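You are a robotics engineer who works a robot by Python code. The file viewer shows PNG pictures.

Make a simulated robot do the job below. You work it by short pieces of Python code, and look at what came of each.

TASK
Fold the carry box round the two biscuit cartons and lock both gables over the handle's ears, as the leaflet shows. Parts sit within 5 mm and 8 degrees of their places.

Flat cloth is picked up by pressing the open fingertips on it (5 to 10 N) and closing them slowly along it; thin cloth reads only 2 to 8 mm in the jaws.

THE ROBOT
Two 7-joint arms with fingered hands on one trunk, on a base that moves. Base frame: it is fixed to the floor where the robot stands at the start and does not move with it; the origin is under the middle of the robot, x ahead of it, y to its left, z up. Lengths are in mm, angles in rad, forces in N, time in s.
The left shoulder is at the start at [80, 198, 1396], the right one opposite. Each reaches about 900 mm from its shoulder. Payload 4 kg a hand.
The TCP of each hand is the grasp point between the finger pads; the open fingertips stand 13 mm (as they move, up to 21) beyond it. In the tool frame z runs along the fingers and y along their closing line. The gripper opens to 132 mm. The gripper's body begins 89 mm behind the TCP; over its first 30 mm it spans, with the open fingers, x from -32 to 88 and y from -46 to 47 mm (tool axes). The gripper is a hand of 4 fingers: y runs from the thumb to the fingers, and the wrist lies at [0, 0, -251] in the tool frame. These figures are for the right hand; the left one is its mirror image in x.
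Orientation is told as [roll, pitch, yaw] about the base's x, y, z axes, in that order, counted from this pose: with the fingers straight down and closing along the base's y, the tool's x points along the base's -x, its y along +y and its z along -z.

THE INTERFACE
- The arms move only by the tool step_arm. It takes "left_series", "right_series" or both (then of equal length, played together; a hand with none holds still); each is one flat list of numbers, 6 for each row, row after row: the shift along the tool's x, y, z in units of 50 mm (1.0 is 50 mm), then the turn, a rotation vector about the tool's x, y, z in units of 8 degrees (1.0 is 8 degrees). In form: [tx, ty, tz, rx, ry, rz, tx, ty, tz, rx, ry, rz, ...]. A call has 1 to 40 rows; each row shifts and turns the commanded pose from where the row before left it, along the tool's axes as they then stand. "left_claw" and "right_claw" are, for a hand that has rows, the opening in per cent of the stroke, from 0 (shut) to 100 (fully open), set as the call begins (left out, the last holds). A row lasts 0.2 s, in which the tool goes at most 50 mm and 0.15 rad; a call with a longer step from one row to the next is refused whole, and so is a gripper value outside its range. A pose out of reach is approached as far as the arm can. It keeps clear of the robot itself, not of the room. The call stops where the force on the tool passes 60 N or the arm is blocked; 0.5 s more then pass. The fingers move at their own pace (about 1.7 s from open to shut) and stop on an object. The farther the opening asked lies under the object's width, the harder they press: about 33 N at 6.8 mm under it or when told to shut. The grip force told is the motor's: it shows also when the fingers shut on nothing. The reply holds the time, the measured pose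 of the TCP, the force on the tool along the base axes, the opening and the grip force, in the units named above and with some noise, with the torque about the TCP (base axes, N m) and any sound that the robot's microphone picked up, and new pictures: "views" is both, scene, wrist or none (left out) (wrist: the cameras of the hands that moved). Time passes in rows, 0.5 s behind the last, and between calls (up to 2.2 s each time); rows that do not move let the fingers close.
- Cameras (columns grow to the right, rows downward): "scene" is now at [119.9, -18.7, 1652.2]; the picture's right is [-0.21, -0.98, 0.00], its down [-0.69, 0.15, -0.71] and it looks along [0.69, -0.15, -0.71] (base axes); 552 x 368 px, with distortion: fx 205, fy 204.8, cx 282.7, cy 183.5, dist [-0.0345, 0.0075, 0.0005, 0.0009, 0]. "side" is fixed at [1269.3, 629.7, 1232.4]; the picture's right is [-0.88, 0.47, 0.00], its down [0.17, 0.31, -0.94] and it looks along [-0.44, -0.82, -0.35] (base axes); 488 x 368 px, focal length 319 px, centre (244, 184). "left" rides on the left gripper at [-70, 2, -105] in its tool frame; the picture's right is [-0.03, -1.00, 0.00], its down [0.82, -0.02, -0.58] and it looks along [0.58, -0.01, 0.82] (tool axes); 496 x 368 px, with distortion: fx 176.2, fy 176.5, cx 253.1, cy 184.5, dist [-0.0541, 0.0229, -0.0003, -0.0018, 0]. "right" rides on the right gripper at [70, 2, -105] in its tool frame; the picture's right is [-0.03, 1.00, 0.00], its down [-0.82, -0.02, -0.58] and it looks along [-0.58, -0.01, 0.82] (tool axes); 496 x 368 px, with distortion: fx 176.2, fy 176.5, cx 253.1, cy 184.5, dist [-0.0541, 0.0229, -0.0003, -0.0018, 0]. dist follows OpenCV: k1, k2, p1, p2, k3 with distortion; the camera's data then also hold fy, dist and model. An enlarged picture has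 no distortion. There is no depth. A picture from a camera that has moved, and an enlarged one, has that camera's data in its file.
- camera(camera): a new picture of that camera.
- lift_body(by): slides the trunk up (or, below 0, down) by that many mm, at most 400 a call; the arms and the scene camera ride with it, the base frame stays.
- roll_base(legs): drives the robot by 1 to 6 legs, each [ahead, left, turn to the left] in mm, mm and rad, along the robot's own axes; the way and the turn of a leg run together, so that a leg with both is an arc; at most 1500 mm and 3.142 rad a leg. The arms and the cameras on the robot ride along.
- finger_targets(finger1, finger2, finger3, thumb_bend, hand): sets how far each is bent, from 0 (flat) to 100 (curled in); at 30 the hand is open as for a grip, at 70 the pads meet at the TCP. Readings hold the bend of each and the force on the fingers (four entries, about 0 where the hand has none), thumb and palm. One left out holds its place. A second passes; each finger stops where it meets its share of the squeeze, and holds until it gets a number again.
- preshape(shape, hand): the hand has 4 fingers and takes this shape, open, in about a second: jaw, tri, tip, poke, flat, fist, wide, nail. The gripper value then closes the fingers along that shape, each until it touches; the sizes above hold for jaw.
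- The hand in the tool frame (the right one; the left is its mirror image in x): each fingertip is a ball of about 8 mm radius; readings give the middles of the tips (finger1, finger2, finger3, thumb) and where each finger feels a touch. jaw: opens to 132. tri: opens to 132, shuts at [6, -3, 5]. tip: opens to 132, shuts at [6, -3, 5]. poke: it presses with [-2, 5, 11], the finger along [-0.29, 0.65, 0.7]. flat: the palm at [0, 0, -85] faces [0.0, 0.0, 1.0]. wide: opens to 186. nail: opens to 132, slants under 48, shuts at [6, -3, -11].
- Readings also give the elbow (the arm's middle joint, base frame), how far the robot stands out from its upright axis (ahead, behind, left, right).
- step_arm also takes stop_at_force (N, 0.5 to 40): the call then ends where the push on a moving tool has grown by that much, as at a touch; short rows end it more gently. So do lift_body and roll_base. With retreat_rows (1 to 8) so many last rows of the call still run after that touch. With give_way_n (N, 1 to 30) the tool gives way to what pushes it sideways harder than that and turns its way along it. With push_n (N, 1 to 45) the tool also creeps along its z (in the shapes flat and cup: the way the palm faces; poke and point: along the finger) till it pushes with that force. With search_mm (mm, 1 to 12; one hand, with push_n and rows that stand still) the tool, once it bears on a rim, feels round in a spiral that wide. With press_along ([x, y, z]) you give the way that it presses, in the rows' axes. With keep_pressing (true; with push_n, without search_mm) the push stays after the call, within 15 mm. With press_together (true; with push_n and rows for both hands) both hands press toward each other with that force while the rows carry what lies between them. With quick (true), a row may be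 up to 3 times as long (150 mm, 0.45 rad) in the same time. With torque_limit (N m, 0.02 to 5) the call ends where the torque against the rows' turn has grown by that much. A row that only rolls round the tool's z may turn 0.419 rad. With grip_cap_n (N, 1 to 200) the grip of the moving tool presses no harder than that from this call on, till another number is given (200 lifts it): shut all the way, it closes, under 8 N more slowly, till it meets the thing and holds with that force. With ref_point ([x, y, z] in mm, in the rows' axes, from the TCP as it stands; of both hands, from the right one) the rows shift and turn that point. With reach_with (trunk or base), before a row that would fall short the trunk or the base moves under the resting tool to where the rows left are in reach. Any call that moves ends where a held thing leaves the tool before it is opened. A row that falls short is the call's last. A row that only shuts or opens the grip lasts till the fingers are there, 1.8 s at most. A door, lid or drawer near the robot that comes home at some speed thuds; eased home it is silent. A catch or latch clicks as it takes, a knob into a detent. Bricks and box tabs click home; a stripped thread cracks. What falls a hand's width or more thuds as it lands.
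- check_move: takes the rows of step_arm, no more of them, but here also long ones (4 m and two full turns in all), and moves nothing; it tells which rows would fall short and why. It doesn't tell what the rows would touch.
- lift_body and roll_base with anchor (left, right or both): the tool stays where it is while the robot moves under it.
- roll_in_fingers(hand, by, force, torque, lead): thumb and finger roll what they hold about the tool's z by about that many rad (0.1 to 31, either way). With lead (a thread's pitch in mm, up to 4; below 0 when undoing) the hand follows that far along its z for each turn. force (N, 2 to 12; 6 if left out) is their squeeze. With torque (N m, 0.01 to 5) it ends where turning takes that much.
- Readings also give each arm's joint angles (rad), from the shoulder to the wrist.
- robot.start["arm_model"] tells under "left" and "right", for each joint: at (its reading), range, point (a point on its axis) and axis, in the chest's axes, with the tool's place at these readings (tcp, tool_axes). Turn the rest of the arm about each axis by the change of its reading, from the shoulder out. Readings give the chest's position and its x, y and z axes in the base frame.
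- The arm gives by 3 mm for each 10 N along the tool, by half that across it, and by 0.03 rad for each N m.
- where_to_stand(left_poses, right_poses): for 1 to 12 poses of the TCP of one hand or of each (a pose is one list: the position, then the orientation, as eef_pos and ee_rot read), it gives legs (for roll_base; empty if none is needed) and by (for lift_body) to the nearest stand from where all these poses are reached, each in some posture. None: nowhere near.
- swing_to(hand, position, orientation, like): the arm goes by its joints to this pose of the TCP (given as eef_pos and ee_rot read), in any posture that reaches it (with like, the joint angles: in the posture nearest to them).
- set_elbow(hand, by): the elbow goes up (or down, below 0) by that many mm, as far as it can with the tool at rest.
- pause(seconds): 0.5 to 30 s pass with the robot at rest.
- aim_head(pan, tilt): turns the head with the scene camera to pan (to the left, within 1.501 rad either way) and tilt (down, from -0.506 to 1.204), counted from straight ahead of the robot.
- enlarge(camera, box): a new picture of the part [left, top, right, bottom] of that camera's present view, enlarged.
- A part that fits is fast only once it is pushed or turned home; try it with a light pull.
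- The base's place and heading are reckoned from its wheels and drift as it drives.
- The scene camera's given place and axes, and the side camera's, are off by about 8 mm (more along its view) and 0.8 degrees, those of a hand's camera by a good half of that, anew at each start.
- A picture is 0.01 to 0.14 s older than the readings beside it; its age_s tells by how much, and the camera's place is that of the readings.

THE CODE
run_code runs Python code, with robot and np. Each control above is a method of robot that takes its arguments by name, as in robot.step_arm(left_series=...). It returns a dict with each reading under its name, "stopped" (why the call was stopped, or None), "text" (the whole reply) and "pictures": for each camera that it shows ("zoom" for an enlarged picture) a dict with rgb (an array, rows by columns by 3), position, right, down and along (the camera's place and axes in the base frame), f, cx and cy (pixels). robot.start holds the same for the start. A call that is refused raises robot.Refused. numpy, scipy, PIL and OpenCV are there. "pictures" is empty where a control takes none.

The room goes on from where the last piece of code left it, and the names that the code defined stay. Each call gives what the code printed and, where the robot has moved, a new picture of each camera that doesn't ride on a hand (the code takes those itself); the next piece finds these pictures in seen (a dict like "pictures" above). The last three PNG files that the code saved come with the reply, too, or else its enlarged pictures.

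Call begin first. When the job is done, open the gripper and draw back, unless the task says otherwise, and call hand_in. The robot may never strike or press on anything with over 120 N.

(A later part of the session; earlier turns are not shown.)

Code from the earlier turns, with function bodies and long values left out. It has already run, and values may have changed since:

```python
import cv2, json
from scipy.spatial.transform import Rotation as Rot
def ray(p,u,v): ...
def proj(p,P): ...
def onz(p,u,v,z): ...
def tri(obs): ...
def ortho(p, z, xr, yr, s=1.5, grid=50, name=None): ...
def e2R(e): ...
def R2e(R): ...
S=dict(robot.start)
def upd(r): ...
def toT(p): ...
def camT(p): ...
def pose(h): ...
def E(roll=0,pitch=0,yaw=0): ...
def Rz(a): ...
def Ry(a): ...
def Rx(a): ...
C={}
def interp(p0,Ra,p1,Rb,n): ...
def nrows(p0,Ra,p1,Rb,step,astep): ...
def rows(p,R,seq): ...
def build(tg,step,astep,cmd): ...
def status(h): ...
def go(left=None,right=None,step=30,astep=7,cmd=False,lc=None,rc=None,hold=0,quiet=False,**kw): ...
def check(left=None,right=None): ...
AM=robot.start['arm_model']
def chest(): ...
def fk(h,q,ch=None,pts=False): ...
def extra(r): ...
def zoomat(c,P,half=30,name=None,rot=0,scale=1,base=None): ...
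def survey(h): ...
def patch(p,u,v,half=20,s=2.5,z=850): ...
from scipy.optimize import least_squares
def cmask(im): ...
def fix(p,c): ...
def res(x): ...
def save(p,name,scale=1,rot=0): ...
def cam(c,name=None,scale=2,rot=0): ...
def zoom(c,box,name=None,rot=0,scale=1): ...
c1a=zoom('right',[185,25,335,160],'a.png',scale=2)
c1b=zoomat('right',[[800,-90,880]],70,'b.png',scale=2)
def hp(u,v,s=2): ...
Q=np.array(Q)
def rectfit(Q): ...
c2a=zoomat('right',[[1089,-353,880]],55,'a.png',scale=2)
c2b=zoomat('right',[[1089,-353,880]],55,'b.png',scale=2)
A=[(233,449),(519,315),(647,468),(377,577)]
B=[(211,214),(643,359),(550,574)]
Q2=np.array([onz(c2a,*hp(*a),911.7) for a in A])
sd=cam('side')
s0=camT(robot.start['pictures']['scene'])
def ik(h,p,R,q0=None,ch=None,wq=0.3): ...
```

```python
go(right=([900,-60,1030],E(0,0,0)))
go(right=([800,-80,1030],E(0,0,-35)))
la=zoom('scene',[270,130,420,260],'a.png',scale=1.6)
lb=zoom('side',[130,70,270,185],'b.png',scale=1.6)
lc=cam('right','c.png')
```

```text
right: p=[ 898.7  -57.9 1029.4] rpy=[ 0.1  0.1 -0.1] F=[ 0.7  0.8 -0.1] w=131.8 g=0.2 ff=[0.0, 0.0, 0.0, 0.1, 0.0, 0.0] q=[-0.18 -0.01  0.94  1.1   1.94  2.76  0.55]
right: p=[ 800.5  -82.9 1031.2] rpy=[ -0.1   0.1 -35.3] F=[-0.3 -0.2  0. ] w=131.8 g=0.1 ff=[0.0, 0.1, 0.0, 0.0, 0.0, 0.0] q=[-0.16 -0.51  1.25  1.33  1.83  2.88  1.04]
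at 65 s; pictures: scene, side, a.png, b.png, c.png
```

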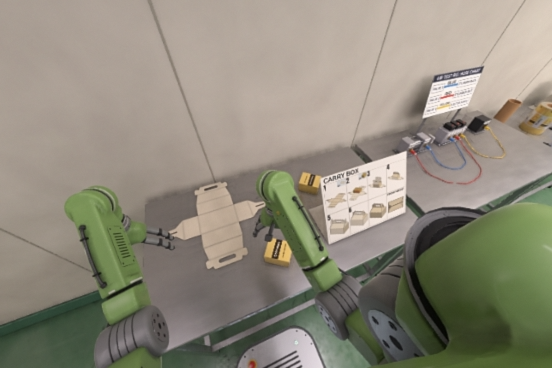

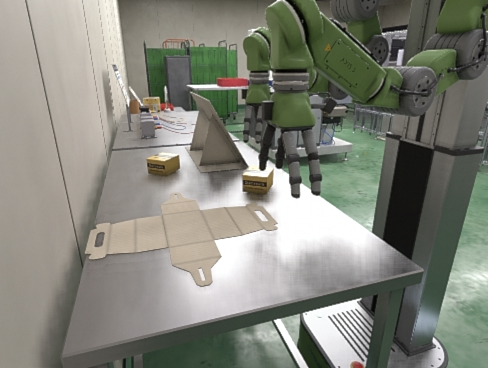

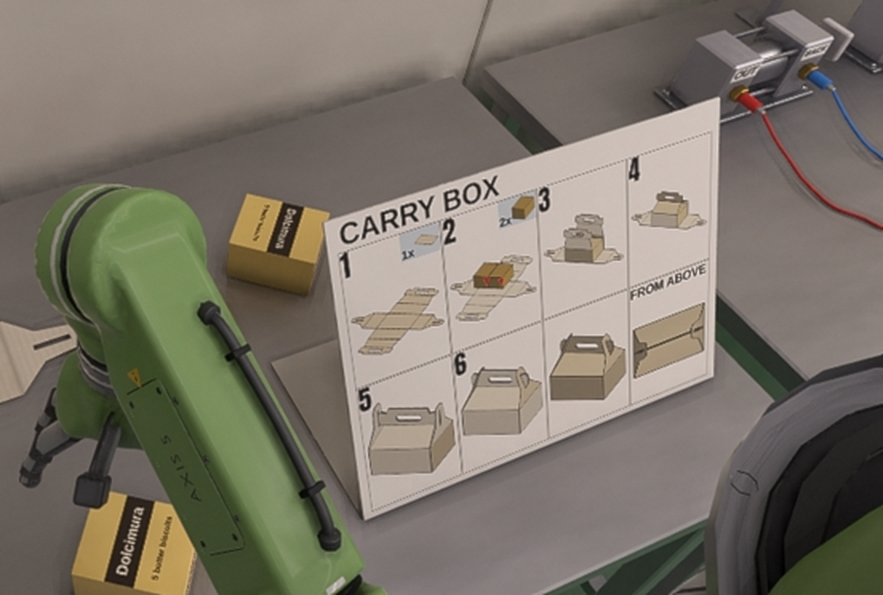

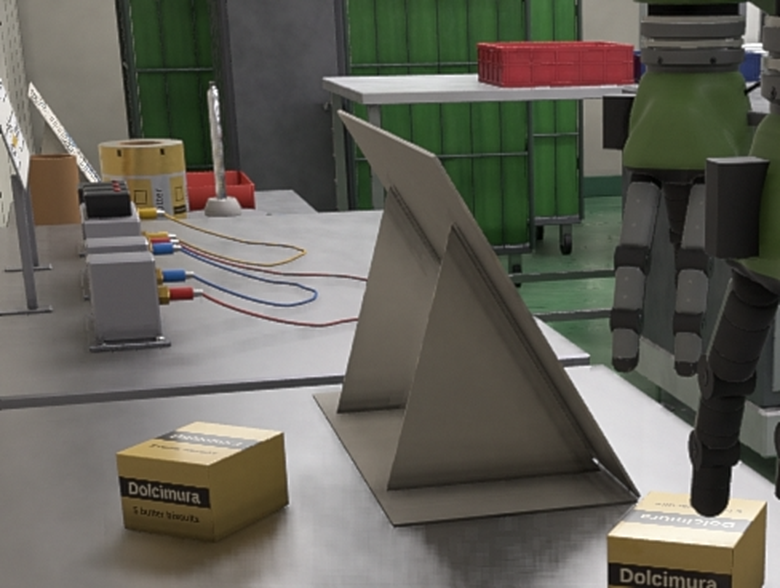

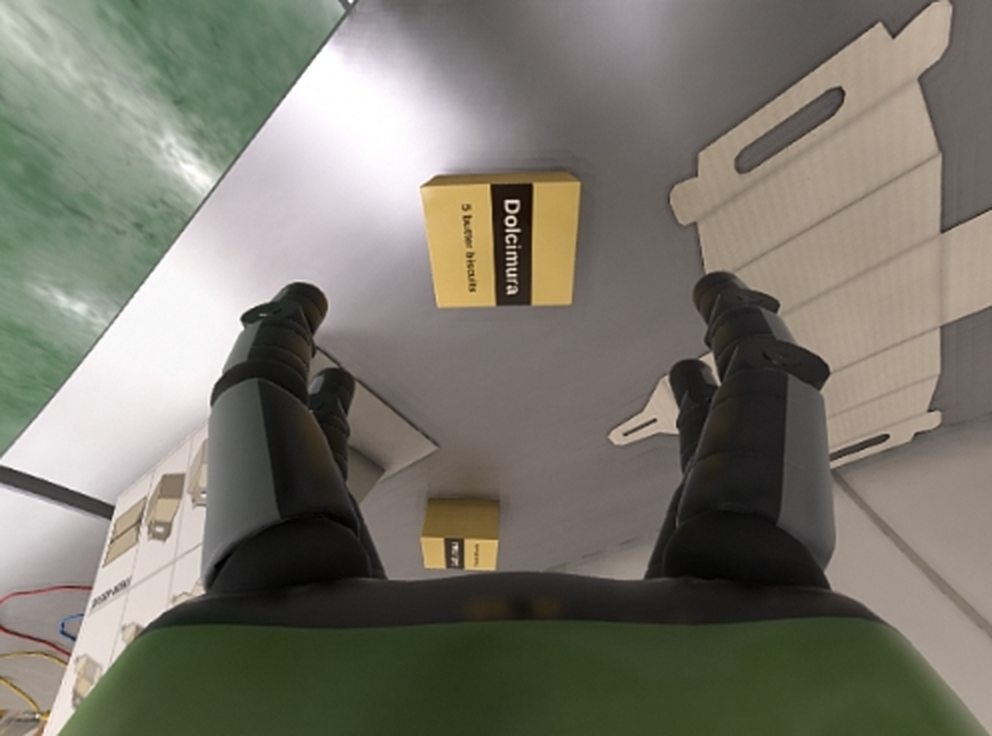

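```python
h16=lambda u,v:hp(u,v,1.6)
LP=[]
for a,b in [((324,223),(434,154)),((719,97),(339,110)),((364,520),(640,497)),((271,364),(394,526))]:
    X,e=tri([(la,*h16(*a)),(lb,*h16(*b))]); LP.append(X); print(X,e)
print(onz(lc,*hp(439,447),852))
TL,TR,BL,_=LP
leaf=np.array([BL+(TL-BL)*a+(TR-TL)*b for a in np.linspace(0,1,15) for b in np.linspace(0,1,25)])
def segd(P,a,b):
    t=np.clip((P-a)@(b-a)/((b-a)@(b-a)),0,1); return np.linalg.norm(P-a-t[:,None]*(b-a),axis=1).min()
def armclear(h,q,ch,cloud):
    p,R,P=fk(h,q,ch,True); sx=1 if h=='right' else -1
    return [round(segd(cloud,P[2],P[3])-60),round(segd(cloud,P[3],P[5])-55),round(segd(cloud,P[5],p-R[:,2]*89)-50),round(segd(cloud,p+R@[sx*75,0,-110],p+R@[sx*20,0,-150])-25)]
c2=np.array([1075.3,-366.1,882])
cp,cR=chest()
for dv in (0,-100):
  for yaw in(-40.7,49.3):
    for tilt in (15,25,35,45,55):
      for dz in (0,-80,-160):
        ch=(np.array([cp[0],cp[1]+dv,1425+dz]),cR)
        R=Rz(yaw)@E(0,-tilt,0)
        q,e,ea=ik('right',c2,R,ch=ch)
        if e<1: print(dv,yaw,tilt,dz,q,armclear('right',q,ch,leaf))
```

```text
[ 901.51 -293.62 1115.16] [3.8, 3.8]
[ 900.22 -710.26 1113.08] [3.4, 3.4]
[ 753.77 -292.39  854.36] [6.3, 6.3]
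[ 943.49 -295.42  849.86] [5.5, 5.5]
[ 949.09 -293.98  852.  ]
0 -40.7 15 -80 [0.31 0.89 0.12 0.5  2.6  1.5  1.55] [125, -21, 75, 132]
0 -40.7 15 -160 [0.31 0.8  0.33 0.62 2.47 1.81 1.39] [96, -45, 75, 132]
0 -40.7 25 0 [0.29 0.82 0.02 0.46 2.63 1.07 1.81] [164, -18, 44, 125]
0 -40.7 25 -80 [0.29 0.59 0.34 0.68 2.54 1.43 1.61] [142, -32, 44, 125]
0 -40.7 25 -160 [0.29 0.55 0.49 0.77 2.45 1.7  1.47] [112, -29, 44, 125]
0 -40.7 35 0 [0.26 0.56 0.2  0.61 2.54 0.97 1.93] [183, -17, 23, 119]
0 -40.7 35 -80 [0.26 0.41 0.43 0.79 2.5  1.28 1.73] [161, -15, 23, 119]
0 -40.7 35 -160 [0.26 0.37 0.58 0.9  2.43 1.54 1.57] [130, -12, 23, 119]
0 -40.7 45 0 [0.23 0.43 0.24 0.67 2.39 0.81 2.15] [199, 1, 26, 117]
0 -40.7 45 -80 [0.23 0.28 0.47 0.87 2.43 1.09 1.9 ] [178, 3, 26, 117]
0 -40.7 45 -160 [0.23 0.23 0.61 0.98 2.4  1.33 1.71] [148, 4, 26, 117]
0 -40.7 55 0 [0.2  0.39 0.2  0.69 2.11 0.64 2.5 ] [208, 17, 36, 119]
0 -40.7 55 -80 [0.2  0.2  0.45 0.9  2.29 0.88 2.13] [192, 18, 36, 119]
0 -40.7 55 -160 [0.2  0.13 0.61 1.04 2.33 1.11 1.9 ] [164, 19, 36, 119]
-100 -40.7 15 0 [ 0.15  0.97 -0.09  0.39  2.64  1.23  1.86] [145, 6, 75, 132]
-100 -40.7 15 -80 [0.15 0.68 0.3  0.63 2.5  1.66 1.64] [113, -34, 75, 132]
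-100 -40.7 15 -160 [0.15 0.64 0.45 0.72 2.37 1.94 1.48] [80, -46, 75, 132]
-100 -40.7 25 0 [0.11 0.61 0.2  0.59 2.52 1.23 1.93] [156, -33, 44, 125]
-100 -40.7 25 -80 [0.11 0.47 0.43 0.76 2.44 1.55 1.74] [129, -48, 44, 125]
-100 -40.7 25 -160 [0.11 0.45 0.57 0.85 2.33 1.81 1.58] [94, -45, 44, 125]
-100 -40.7 35 0 [0.06 0.44 0.28 0.69 2.4  1.11 2.09] [172, -28, 23, 119]
-100 -40.7 35 -80 [0.06 0.32 0.49 0.86 2.36 1.4  1.88] [145, -28, 23, 119]
-100 -40.7 35 -160 [0.06 0.29 0.63 0.96 2.29 1.65 1.7 ] [109, -27, 23, 119]
-100 -40.7 45 0 [0.02 0.35 0.29 0.73 2.23 0.97 2.32] [185, -10, 26, 117]
-100 -40.7 45 -80 [0.02 0.21 0.5  0.91 2.26 1.22 2.06] [160, -10, 26, 117]
-100 -40.7 45 -160 [0.02 0.17 0.65 1.03 2.23 1.46 1.85] [125, -10, 26, 117]
-100 -40.7 55 0 [-0.02  0.32  0.25  0.73  1.96  0.85  2.63] [192, 6, 36, 119]
-100 -40.7 55 -80 [-0.02  0.15  0.48  0.93  2.09  1.06  2.29] [172, 6, 36, 119]
-100 -40.7 55 -160 [-0.02  0.09  0.63  1.07  2.12  1.27  2.05] [140, 5, 36, 119]
-100 49.3 15 -80 [ 0.3   1.05 -0.21  0.68  2.86  1.7  -0.13] [108, -22, 82, 139]
-100 49.3 15 -160 [ 0.3   0.82  0.34  0.56  2.74  1.96 -0.21] [82, -47, 82, 140]
-100 49.3 25 -160 [ 0.36  0.96 -0.21  1.07  2.86  2.04 -0.26] [75, -51, 55, 132]
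at 65 s; pictures: none, as the robot has not moved
```

```python
go(left=([960,300,1000],E(0,0,90)))
ims=[]
def shot(h='left'):
    p,R=pose(h); z=zoomat('side',[p-R[:,2]*45],55); ims.append(z['rgb']); print(S[h+'_shape'],S[h+'_gripper_width'],S[h+'_bend'],S[h+'_fingertips'])
def sheet(ims,name,cols=3,scale=1):
    h,w=min(i.shape[0] for i in ims),min(i.shape[1] for i in ims); rows_=(len(ims)+cols-1)//cols
    M=np.zeros((rows_*h,cols*w,3),np.uint8)
    for i,im in enumerate(ims): M[i//cols*h:(i//cols+1)*h,i%cols*w:(i%cols+1)*w]=im[:h,:w]
    save(M,name,scale)
def claw(h,pc,n=1,**kw):
    r=upd(robot.step_arm(**{h+'_series':[0.]*(6*n),h+'_claw':pc},**kw)); extra(r); return r
def shape(h,s): r=upd(robot.preshape(shape=s,hand=h)); extra(r); return r
shot()
shape('left','nail'); shot()
for pc in (36,20,0): claw('left',pc); shot()
shape('left','poke'); shot()
sheet(ims,'a.png'); ims=[]
shape('left','flat'); shot()
shape('left','wide'); shot()
shape('left','tip'); claw('left',10); shot()
shape('left','jaw'); claw('left',50); shot(); claw('left',0); shot()
r=upd(robot.finger_targets(hand='left',finger1=0,finger2=15,finger3=0,thumb_bend=15)); shot()
sheet(ims,'b.png')
shape('left','jaw');
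```

```text
left: p=[ 961.4  300.3 1000.5] rpy=[ 0.5 -0.2 90.2] F=[-0.5 -0.3 -0.3] w=131.9 g=0.1 ff=[0.1, 0.1, 0.0, 0.1, 0.0, 0.0] q=[ 0.09  0.22  0.8   0.86  2.22  2.4  -0.99]
jaw 131.9 [30.0, 30.0, 30.0, 30.0] [[-18.0, 73.5, 5.3], [17.4, 74.2, 5.4], [18.0, -73.7, 5.2], [-18.5, -73.9, 5.2]]
nail 131.9 [30.0, 30.0, 30.0, 30.0] [[-18.0, 73.5, 5.3], [17.4, 74.2, 5.4], [18.0, -73.7, 5.2], [-18.5, -73.9, 5.2]]
nail 48.0 [60.0, 60.0, 60.0, 42.0] [[-17.5, 31.6, -11.1], [17.6, 31.7, -11.2], [18.4, -29.6, -11.7], [-18.1, -32.3, -10.7]]
nail 22.7 [69.0, 69.0, 69.0, 51.0] [[-17.1, 19.6, -12.8], [17.6, 18.7, -12.8], [17.7, -18.4, -11.8], [-18.7, -21.2, -10.9]]
nail 0.1 [76.0, 76.0, 76.0, 86.0] [[-17.9, 4.4, -12.0], [18.0, 6.1, -10.6], [18.6, -5.6, -11.5], [-18.3, -5.9, -11.4]]
poke 0.1 [80.0, 80.0, 80.0, 32.0] [[-17.8, 9.9, -30.9], [18.0, 8.4, -31.3], [17.9, -8.3, -29.9], [-0.9, 2.2, 4.5]]
flat 0.1 [59.0, 63.0, 65.0, 30.0] [[-17.6, 19.0, 14.5], [17.3, 10.9, 14.0], [18.3, -9.2, 12.2], [-7.8, 21.4, 1.7]]
wide 146.1 [6.0, 7.0, 7.0, 34.0] [[-17.8, 99.0, -9.9], [17.9, 97.7, -8.7], [17.5, -98.4, -8.8], [-18.7, -94.0, -7.2]]
tip 13.5 [69.0, 68.0, 68.0, 65.0] [[-18.4, 11.1, 4.2], [17.8, 12.1, 4.5], [17.9, -11.4, 4.0], [-18.0, -14.7, 5.4]]
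jaw 65.9 [51.0, 50.0, 51.0, 50.0] [[-18.4, 40.0, 5.1], [17.5, 40.2, 4.9], [17.5, -40.0, 5.2], [-18.5, -42.0, 6.4]]
jaw 0.0 [70.0, 71.0, 70.0, 70.0] [[-17.8, 7.3, 6.6], [17.9, 5.5, 6.0], [18.4, -6.6, 5.6], [-17.6, -5.1, 5.8]]
fingers 132.4 [35.0, 35.0, 34.0, 33.0] [[-18.5, 65.8, 6.4], [18.1, 65.3, 7.8], [18.3, -68.2, 7.7], [-17.7, -81.2, 1.5]]
at 90 s; pictures: scene, side, a.png, b.png
```

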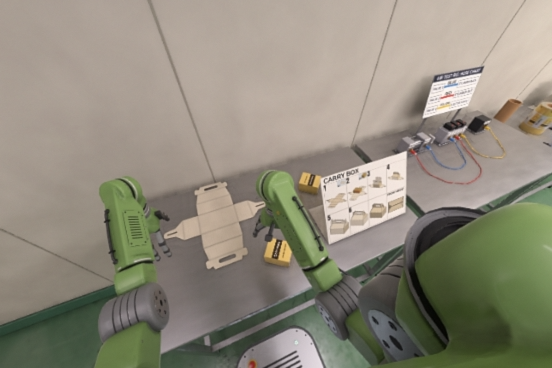

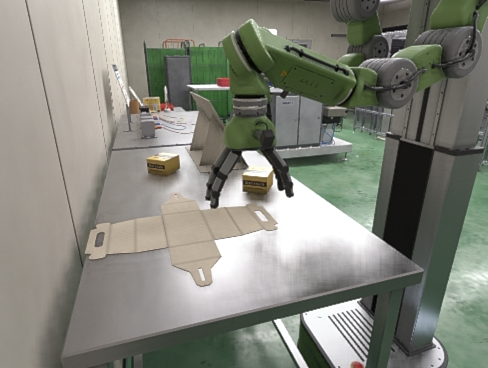

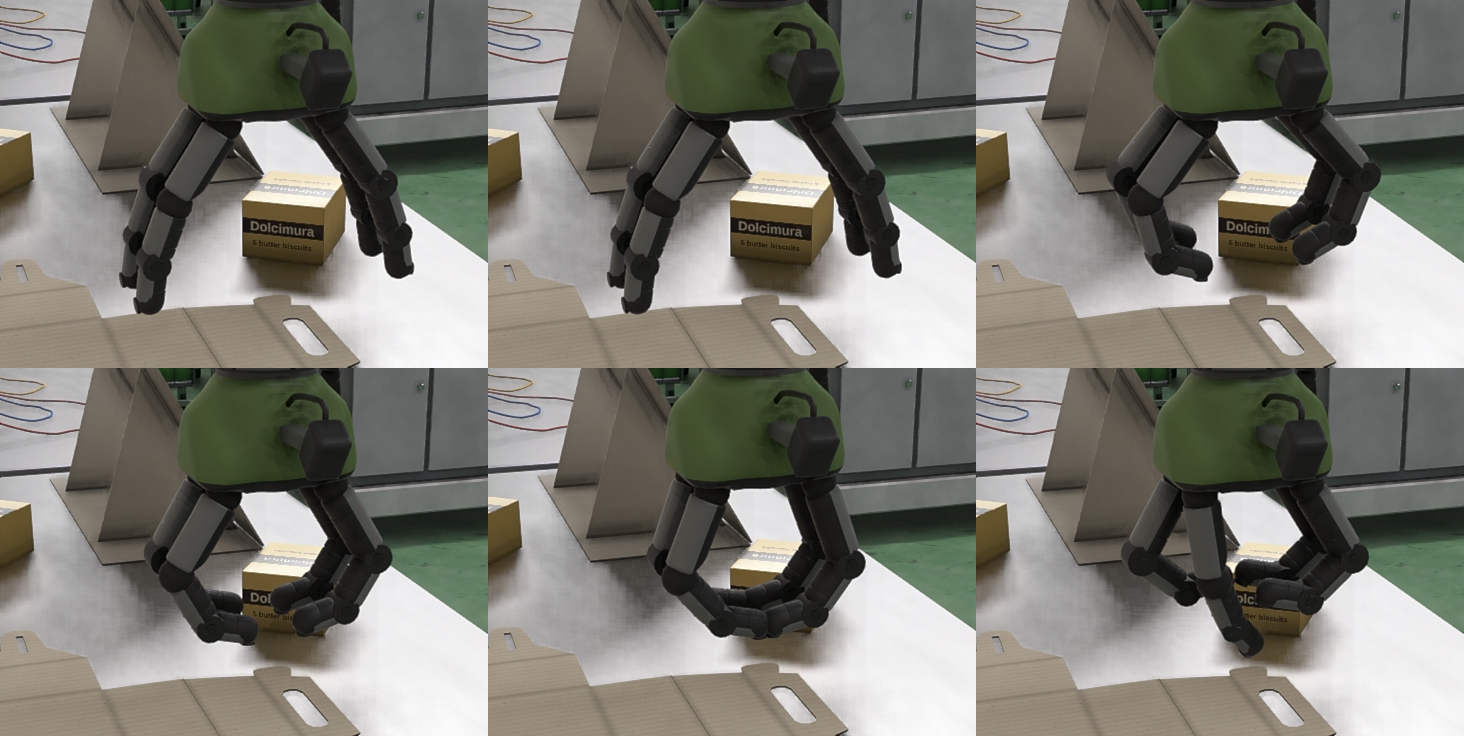

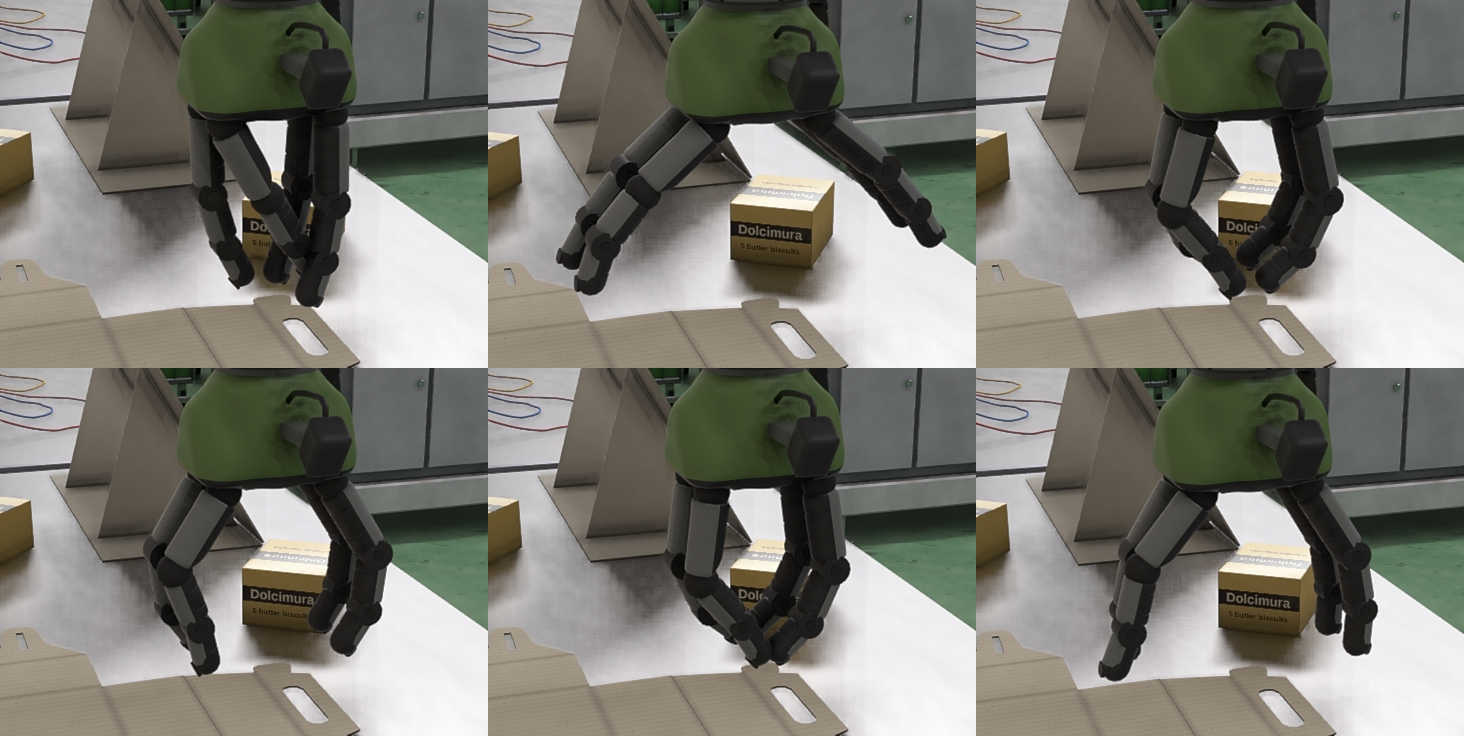

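```python
def pause(t=1): r=upd(robot.pause(seconds=t)); extra(r); return r
shape('left','nail'); claw('left',35); pause(1.5); print(S['left_fingertips'],S['left_gripper_width'])
p,R=pose('left')
zoomat('side',[p-R[:,2]*20],28,'a.png',scale=2)
zoomat('left',[p-R[:,2]*10],70,'b.png',scale=2);
```

```text
[[-18.0, 30.4, -11.0], [17.8, 30.9, -11.7], [18.3, -31.2, -10.2], [-18.7, -31.2, -10.7]] 47.5
at 95 s; pictures: scene, side, a.png, b.png
```

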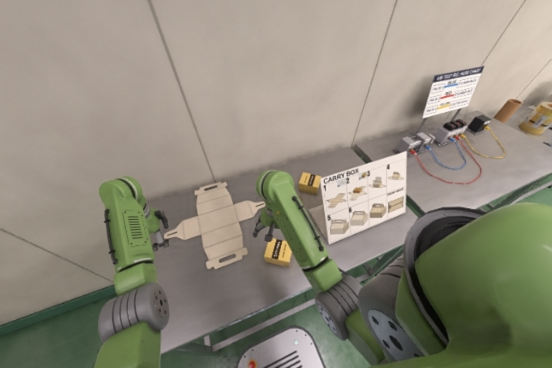

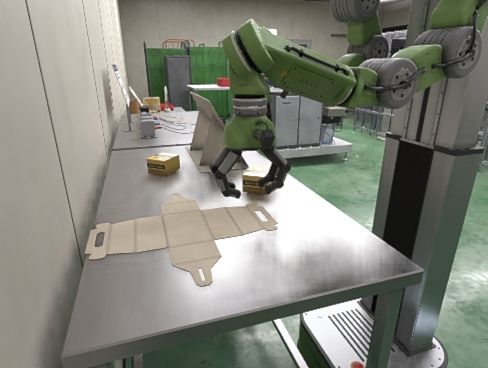

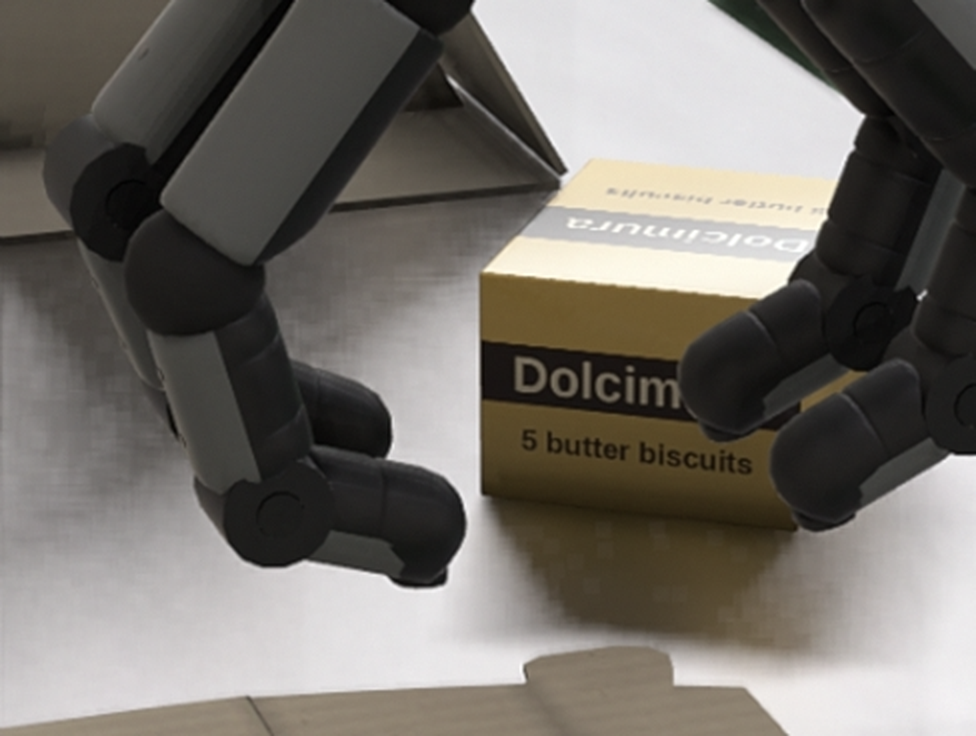

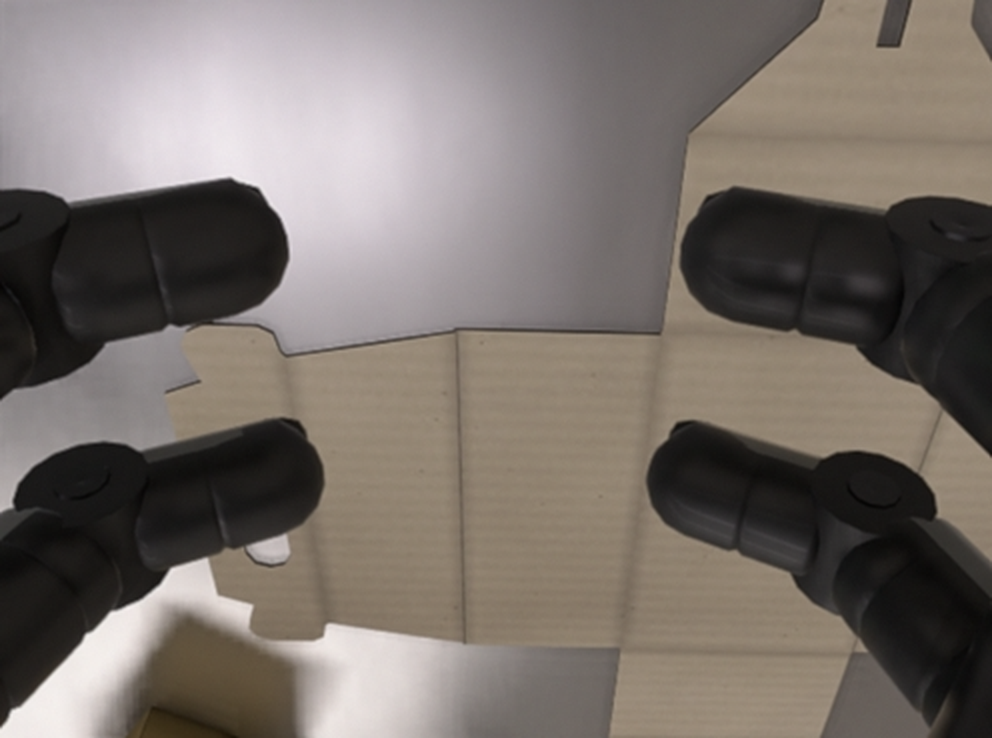

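```python
shape('left','jaw'); claw('left',75); pause(1)
def lift(by,**kw):
    r=upd(robot.lift_body(by=by,**kw)); extra(r); C.clear(); print('chest',chest()[0]); return r
go(right=([800,-90,1080],E(0,0,-35)))
lift(-60)
go(left=([1000,200,950],E(0,0,180)))
go(left=([1000,113,885],E(0,0,180)))
print(S['left_fingertips'])
r=go(left=([1000,113,858],E(0,0,180)),step=2,stop_at_force=3)
print(r['stopped']); print(S['left_fingertips'])
cam('left','a.png');
```

```text
right: p=[ 799.8  -89.4 1080.9] rpy=[ -0.1   0.2 -35.2] F=[ 0.4 -0.3  0.7] w=131.8 g=0.0 ff=[0.1, 0.0, 0.1, 0.0, 0.0, 0.0] q=[-0.14 -0.67  1.64  1.1   1.83  2.88  1.01]
chest [ 383.09   58.55 1357.7 ]
left: p=[1001.3  199.   951.3] rpy=[ -0.2  -0.1 179.9] F=[ 0.9  0.7 -0.9] w=96.7 g=0.0 ff=[0.1, 0.0, 0.0, 0.0, 0.0, 0.0] q=[-0.1   0.53  0.38  0.98  2.2   2.44  0.74]
left: p=[999.3 115.4 882.9] rpy=[  0.1   0.3 179.8] F=[ 0.5 -0.2  0.3] w=96.7 g=0.1 ff=[0.1, 0.1, 0.0, 0.0, 0.0, 0.0] q=[-0.26  0.65  0.15  0.91  2.43  2.09  1.11]
[[-18.6, 57.6, 4.7], [18.0, 57.4, 6.3], [18.1, -56.8, 4.1], [-19.8, -58.1, 5.2]]
left: p=[1000.3  111.   865.6] rpy=[   0.2   -0.1 -179.9] F=[ 0.4 -0.2  0.2] w=99.2 g=0.1 ff=[0.0, 0.1, 0.3, 0.0, 0.0, 0.0] q=[-0.26  0.68  0.1   0.86  2.48  2.    1.17]
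stopped in row 12 (left hand): the force on the tool changed by as much as was asked; the commanded pose now lies on the row's line, as far along as the tool got
[[-18.6, 57.6, 4.7], [18.0, 57.4, 6.3], [17.9, -58.1, 5.1], [-19.8, -58.1, 5.2]]
at 108 s; pictures: scene, side, a.png
```

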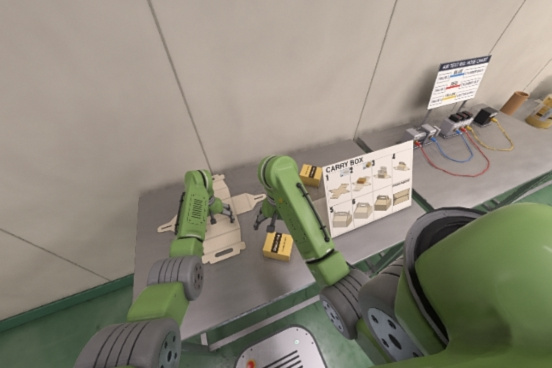

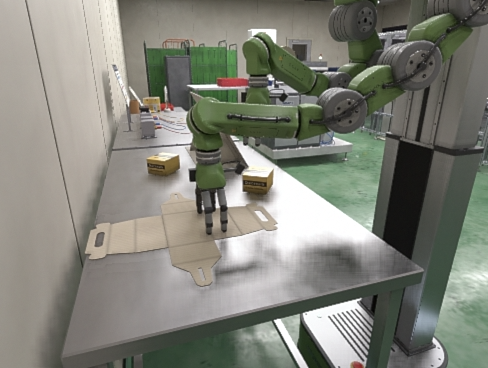

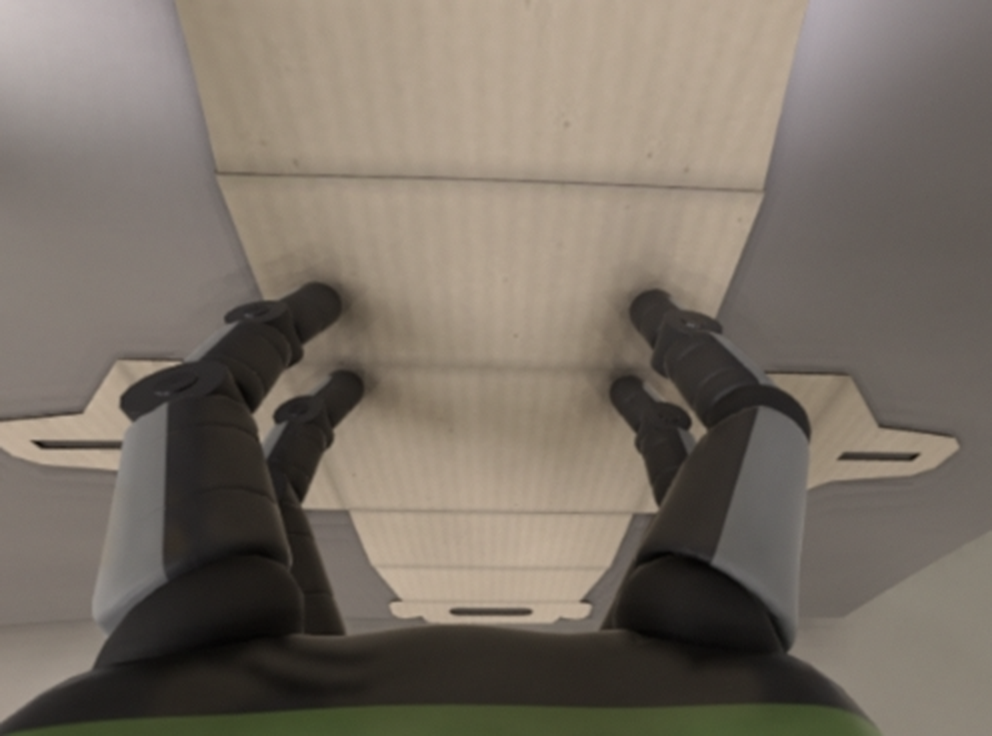

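```python
p,R=pose('left')
r=go(left=(p,R),hold=5,push_n=5)
p,R=pose('left')
r=go(left=(p+[-30,0,0],R),step=4,push_n=5)
cam('left','a.png');
```

```text
left: p=[1000.3  111.   865.6] rpy=[   0.1    0.2 -179.9] F=[-0.1  1.1  5.2] w=99.5 g=0.0 ff=[1.5, 0.5, 3.2, 0.0, 0.0, 0.1] q=[-0.26  0.68  0.1   0.86  2.48  2.    1.17]
left: p=[972.5 111.5 865.3] rpy=[  0.1   0.4 179.9] F=[2.  0.1 5.7] w=99.5 g=0.1 ff=[1.8, 0.0, 4.1, 0.0, 0.0, 0.0] q=[-0.28  0.52  0.18  1.01  2.42  2.11  1.12]
at 111 s; pictures: scene, side, a.png
```

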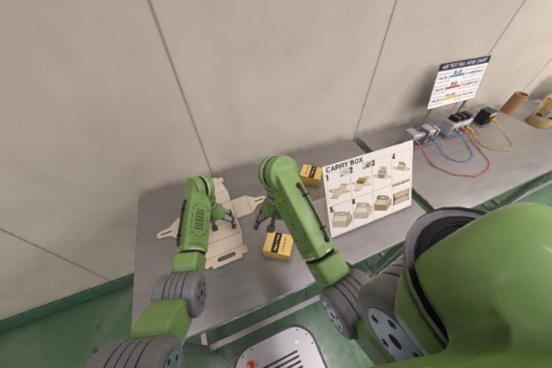

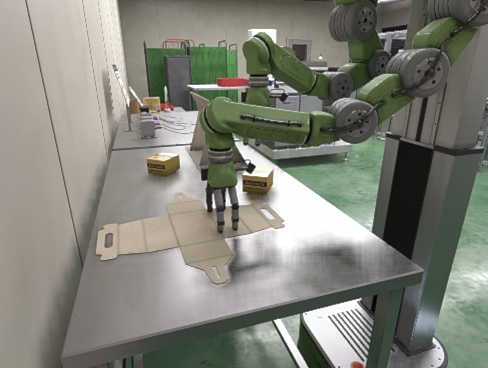

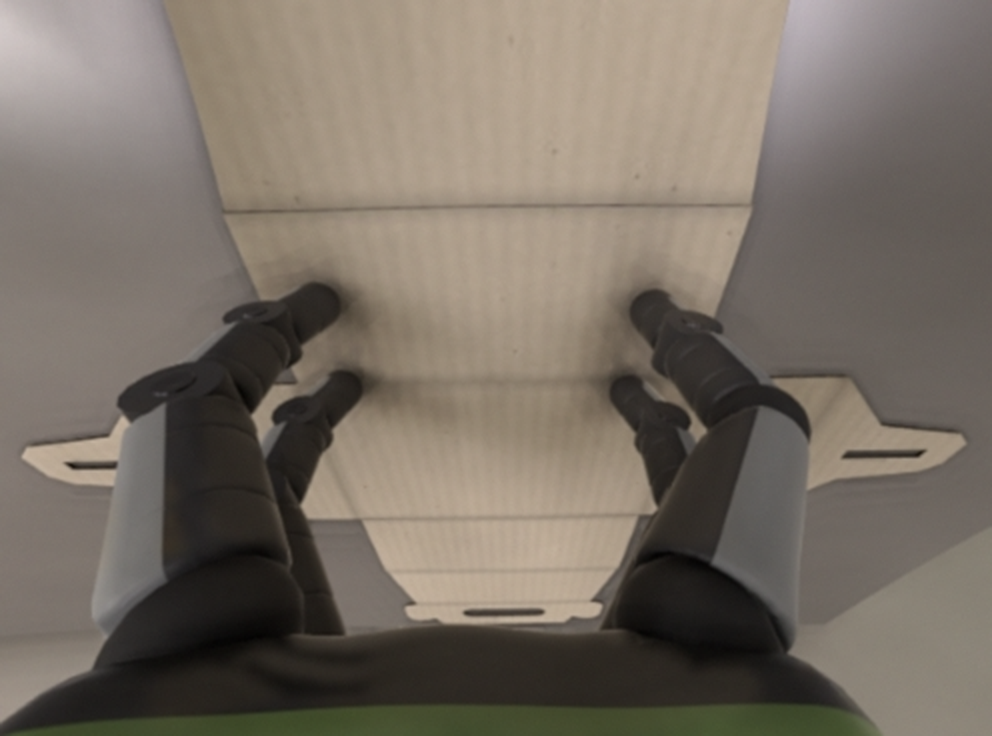

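```python
p,R=pose('left')
r=go(left=(p+[-55,0,0],R),step=4,push_n=9)
cam('left','a.png');
p,R=pose('left')
r=go(left=(p+[-60,0,0],R),step=4,push_n=9)
cam('left','b.png');
```

```text
left: p=[920.1 112.6 865.2] rpy=[  0.2   0.5 179.9] F=[ 2.9  0.3 10.7] w=99.4 g=0.1 ff=[4.3, 0.0, 6.0, 0.1, 0.0, 0.1] q=[-0.31  0.29  0.3   1.23  2.32  2.27  1.05]
left: p=[857.3 110.8 865. ] rpy=[  0.1   0.5 179.9] F=[ 3.9 -0.8  8.1] w=98.7 g=0.1 ff=[2.8, 0.0, 5.9, 0.1, 0.1, 0.0] q=[-0.35  0.07  0.39  1.43  2.23  2.4   1.01]
at 118 s; pictures: scene, side, a.png, b.png
```

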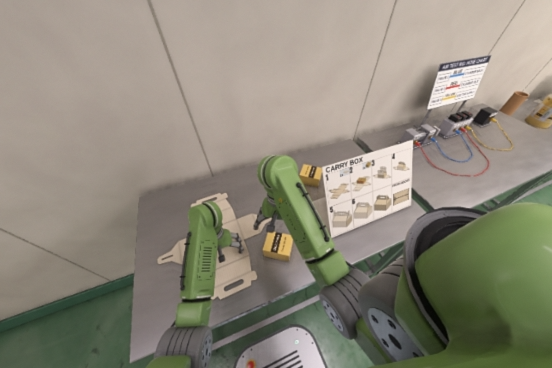

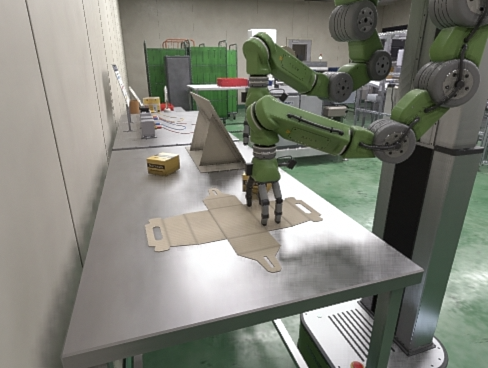

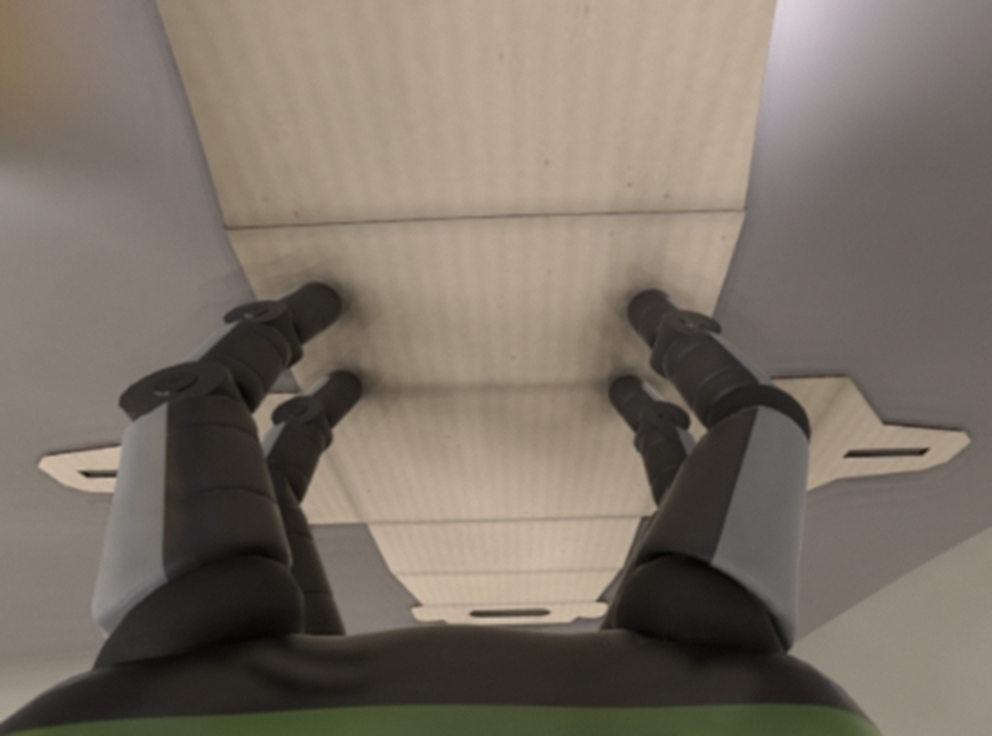

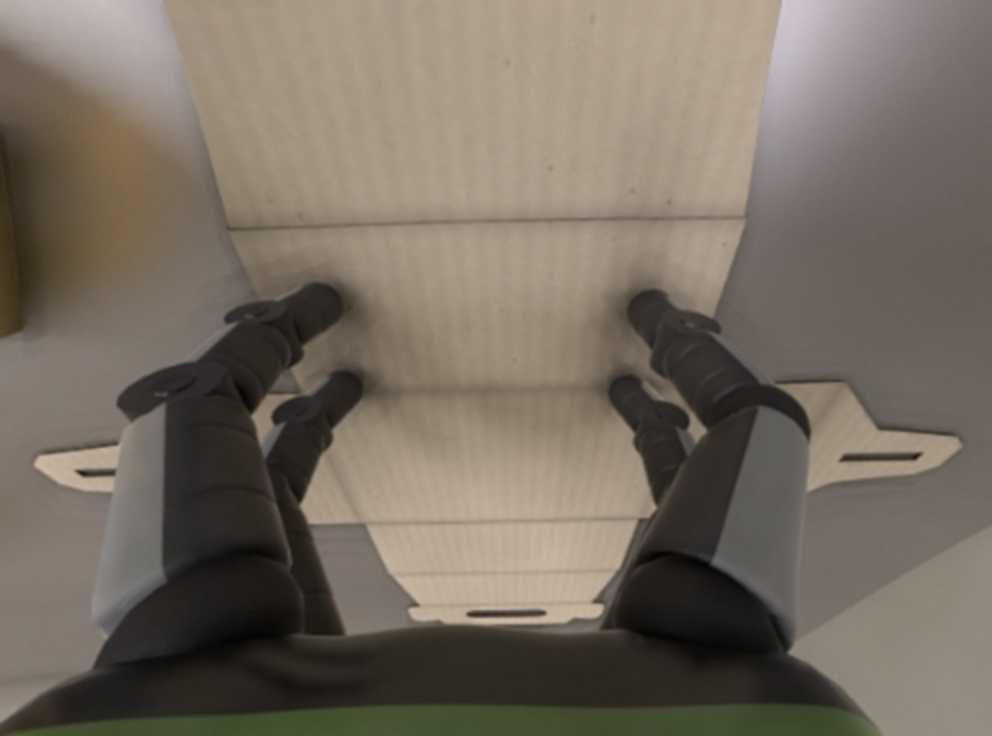

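```python
p,R=pose('left')
go(left=(p+[0,0,30],E(0,0,180)),step=10)
go(left=([880,330,1000],E(0,0,180)),lc=100)
go(right=([920,60,1020],E(0,0,90)))
base=cam('right')
def mosaic(c,z,xr,yr,s,nx=3,ny=3,name=None,grid=50):
    base=cam(c); out=ortho(base,z,xr,yr,s,grid=0)
    H,W=out.shape[:2]
    for i in range(nx):
        for j in range(ny):
            r0,r1=H*i//nx,H*(i+1)//nx; c0,c1=W*j//ny,W*(j+1)//ny
            P=[[xr[1]-r/s,yr[1]-cc/s,z] for r in(r0,r1) for cc in(c0,c1)]
            zz=zoomat(c,P,4,base=base); o=ortho(zz,z,xr,yr,s,grid=0)[r0:r1,c0:c1]
            m=o.sum(2)>0; out[r0:r1,c0:c1][m]=o[m]
    im=out.copy()
    if grid:
        for x in range(int(np.ceil(xr[0]/grid))*grid,int(xr[1]),grid):
            v=int(round((xr[1]-x)*s)); cv2.putText(im,str(x),(2,v+4),0,0.4,(255,0,0),1)
            for y in range(int(np.ceil(yr[0]/grid))*grid,int(yr[1]),grid):
                cv2.drawMarker(im,(int(round((yr[1]-y)*s)),v),(0,0,255),cv2.MARKER_CROSS,5,1)
        for y in range(int(np.ceil(yr[0]/grid))*grid,int(yr[1]),grid): cv2.putText(im,str(y),(int((yr[1]-y)*s)-14,12),0,0.4,(255,0,0),1)
    if name: save(im,name)
    return out
mo=mosaic('right',851.5,(690,1180),(-140,370),2.4,name='o1.png')
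```

```text
left: p=[856.8 112.3 892.6] rpy=[   0.1   -0.4 -179.9] F=[-0.3  0.1  0.4] w=98.7 g=0.1 ff=[0.1, 0.0, 0.0, 0.0, 0.0, 0.0] q=[-0.35  0.04  0.49  1.41  2.12  2.56  0.89]
left: p=[879.8 330.8 996.1] rpy=[  0.1  -0.5 180. ] F=[-0.3 -0.2  0.8] w=132.0 g=0.0 ff=[0.0, 0.0, 0.1, 0.1, 0.1, 0.0] q=[ 0.18 -0.13  1.07  1.09  1.91  2.79  0.16]
right: p=[ 919.4   59.9 1019.1] rpy=[ 0.2  0.3 90.1] F=[ 0.   0.4 -0.4] w=131.8 g=0.0 ff=[0.1, 0.0, 0.0, 0.0, 0.0, 0.0] q=[-0.41  0.13  1.27  0.44  2.26  2.35 -0.47]
at 126 s; pictures: scene, side, o1.png
```

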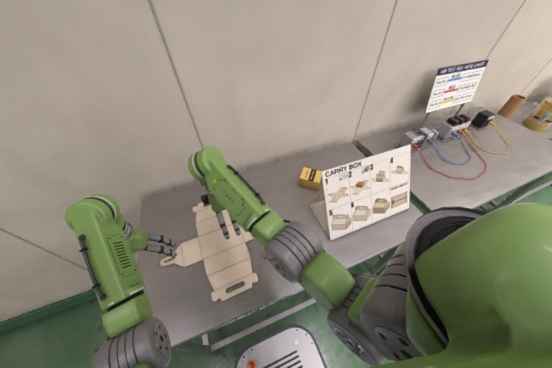

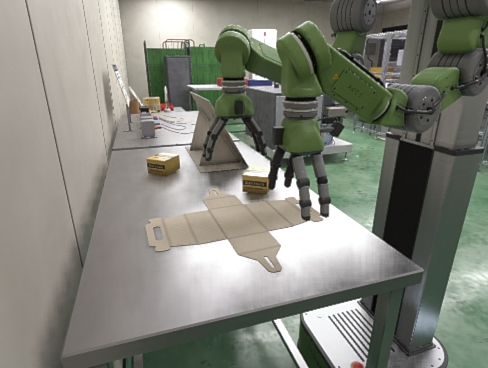

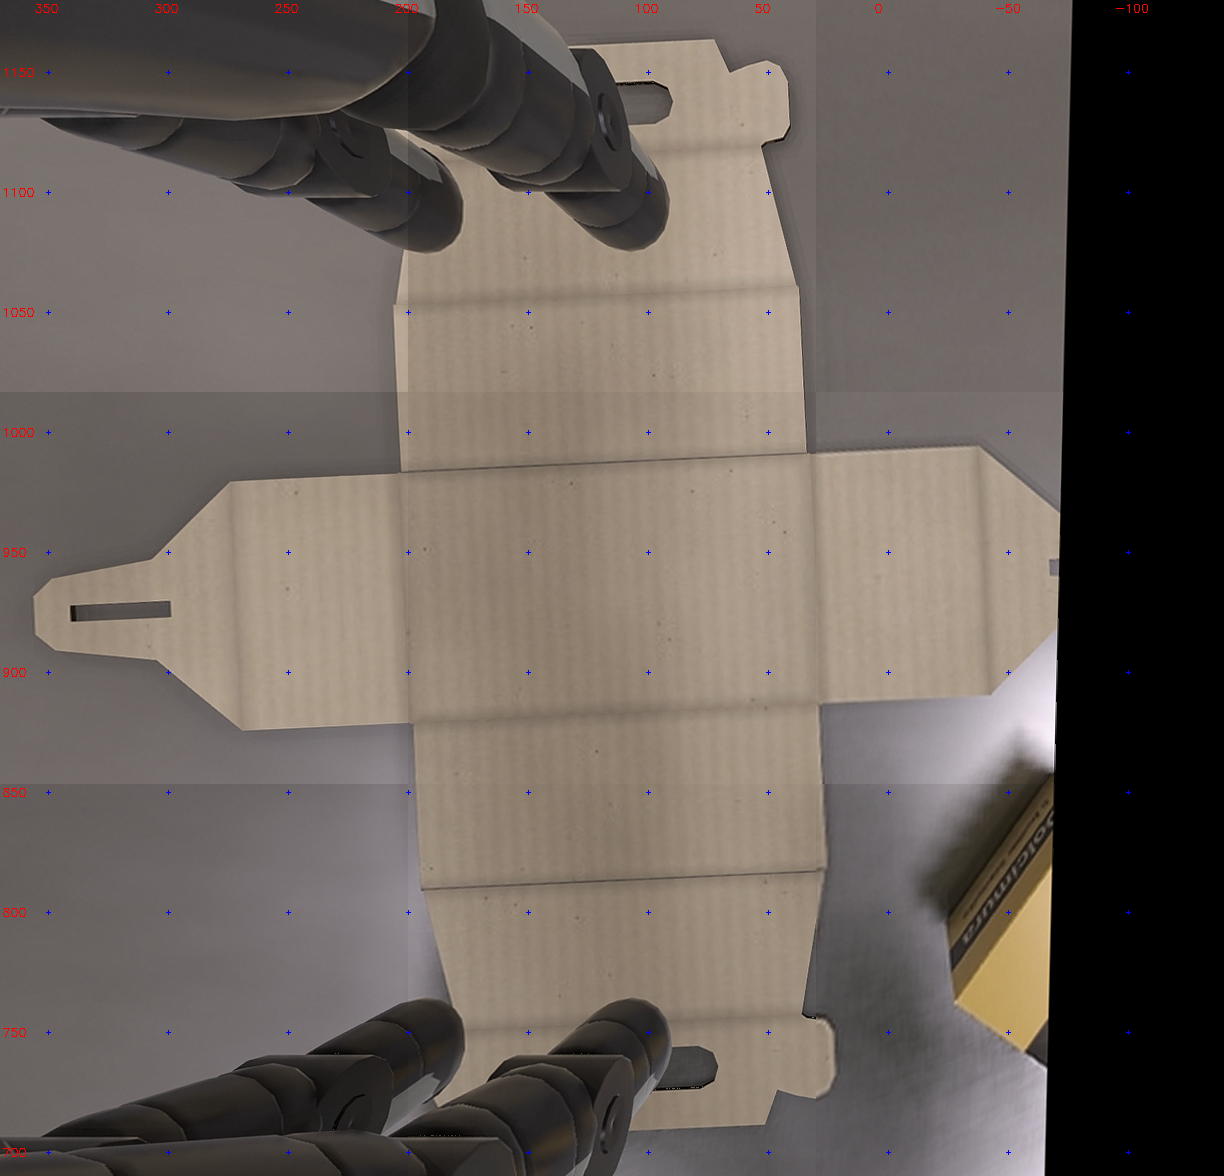

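```python
BOX=np.array([935.2,115.8,851.5]); BY=2.6
def B(a,b,z=0): return BOX+Rz(BY)@np.array([a,b,z],float)
def goto(h,p,R,tol=0.8,n=3,**kw):
    r=go(**{h:(p,R)},quiet=True,**kw)
    kw.pop('lc',None); kw.pop('rc',None)
    for i in range(n):
        q,Q=pose(h)
        if r['stopped'] or (np.linalg.norm(q-p)<tol and Rot.from_matrix(Q.T@R).magnitude()<0.006): break
        r=go(**{h:(p,R)},quiet=True,**kw)
    status(h); return r
go(right=([820,-60,1000],E(0,0,-35.4)))
goto('right',np.array([798,-86.1,945]),E(0,0,-35.4))
goto('right',np.array([798,-86.1,887]),E(0,0,-35.4),step=12)
cam('right','a.png')
r=claw('right',0,n=8,grip_cap_n=10); status('right'); print(S['right_fingertips'])
p,R=pose('right'); go(right=(p+[0,0,40],R),step=8,hold=4)
cam('right','b.png');
```

```text
right: p=[820.2 -58.6 998.1] rpy=[  0.6   0.1 -35.4] F=[0.2 0.2 0.1] w=131.8 g=0.0 ff=[0.0, 0.0, 0.1, 0.0, 0.1, 0.0] q=[-0.21 -0.43  1.25  1.24  1.9   2.81  1.16]
right: p=[798.6 -86.6 944.4] rpy=[  0.3  -0.3 -35. ] F=[-0.  -0.5  0.1] w=131.8 g=0.0 ff=[0.0, 0.0, 0.0, 0.0, 0.0, 0.0] q=[-0.15 -0.44  0.98  1.46  2.05  2.63  1.24]
right: p=[810.  -71.8 912.9] rpy=[ -5.4   1.1 -33.4] F=[-4.4  0.6 36.1] w=131.9 g=0.1 ff=[0.0, 0.1, 0.0, 0.1, 35.0, 0.0] q=[-0.23 -0.28  0.86  1.34  1.97  2.66  1.25]
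right: p=[808.1 -75.  911.4] rpy=[ -4.1   0.5 -33.2] F=[-5.2 -3.3 31.9] w=37.1 g=10.2 ff=[0.0, 0.1, 0.1, 0.0, 30.0, 0.0] q=[-0.21 -0.29  0.83  1.38  2.02  2.62  1.26]
[[17.7, -10.5, -1.8], [-18.1, 4.9, 4.6], [-18.3, -4.9, 4.6], [19.6, -56.6, 2.7]]
right: p=[805.1 -77.7 939.2] rpy=[ -1.3   0.2 -32.9] F=[0.2 0.3 0.3] w=6.2 g=0.0 ff=[0.0, 0.1, 0.1, 0.0, 0.0, 0.0] q=[-0.19 -0.38  0.95  1.42  2.01  2.67  1.2 ]
at 144 s; hardest force stop 62 N; pictures: scene, side, a.png, b.png
```

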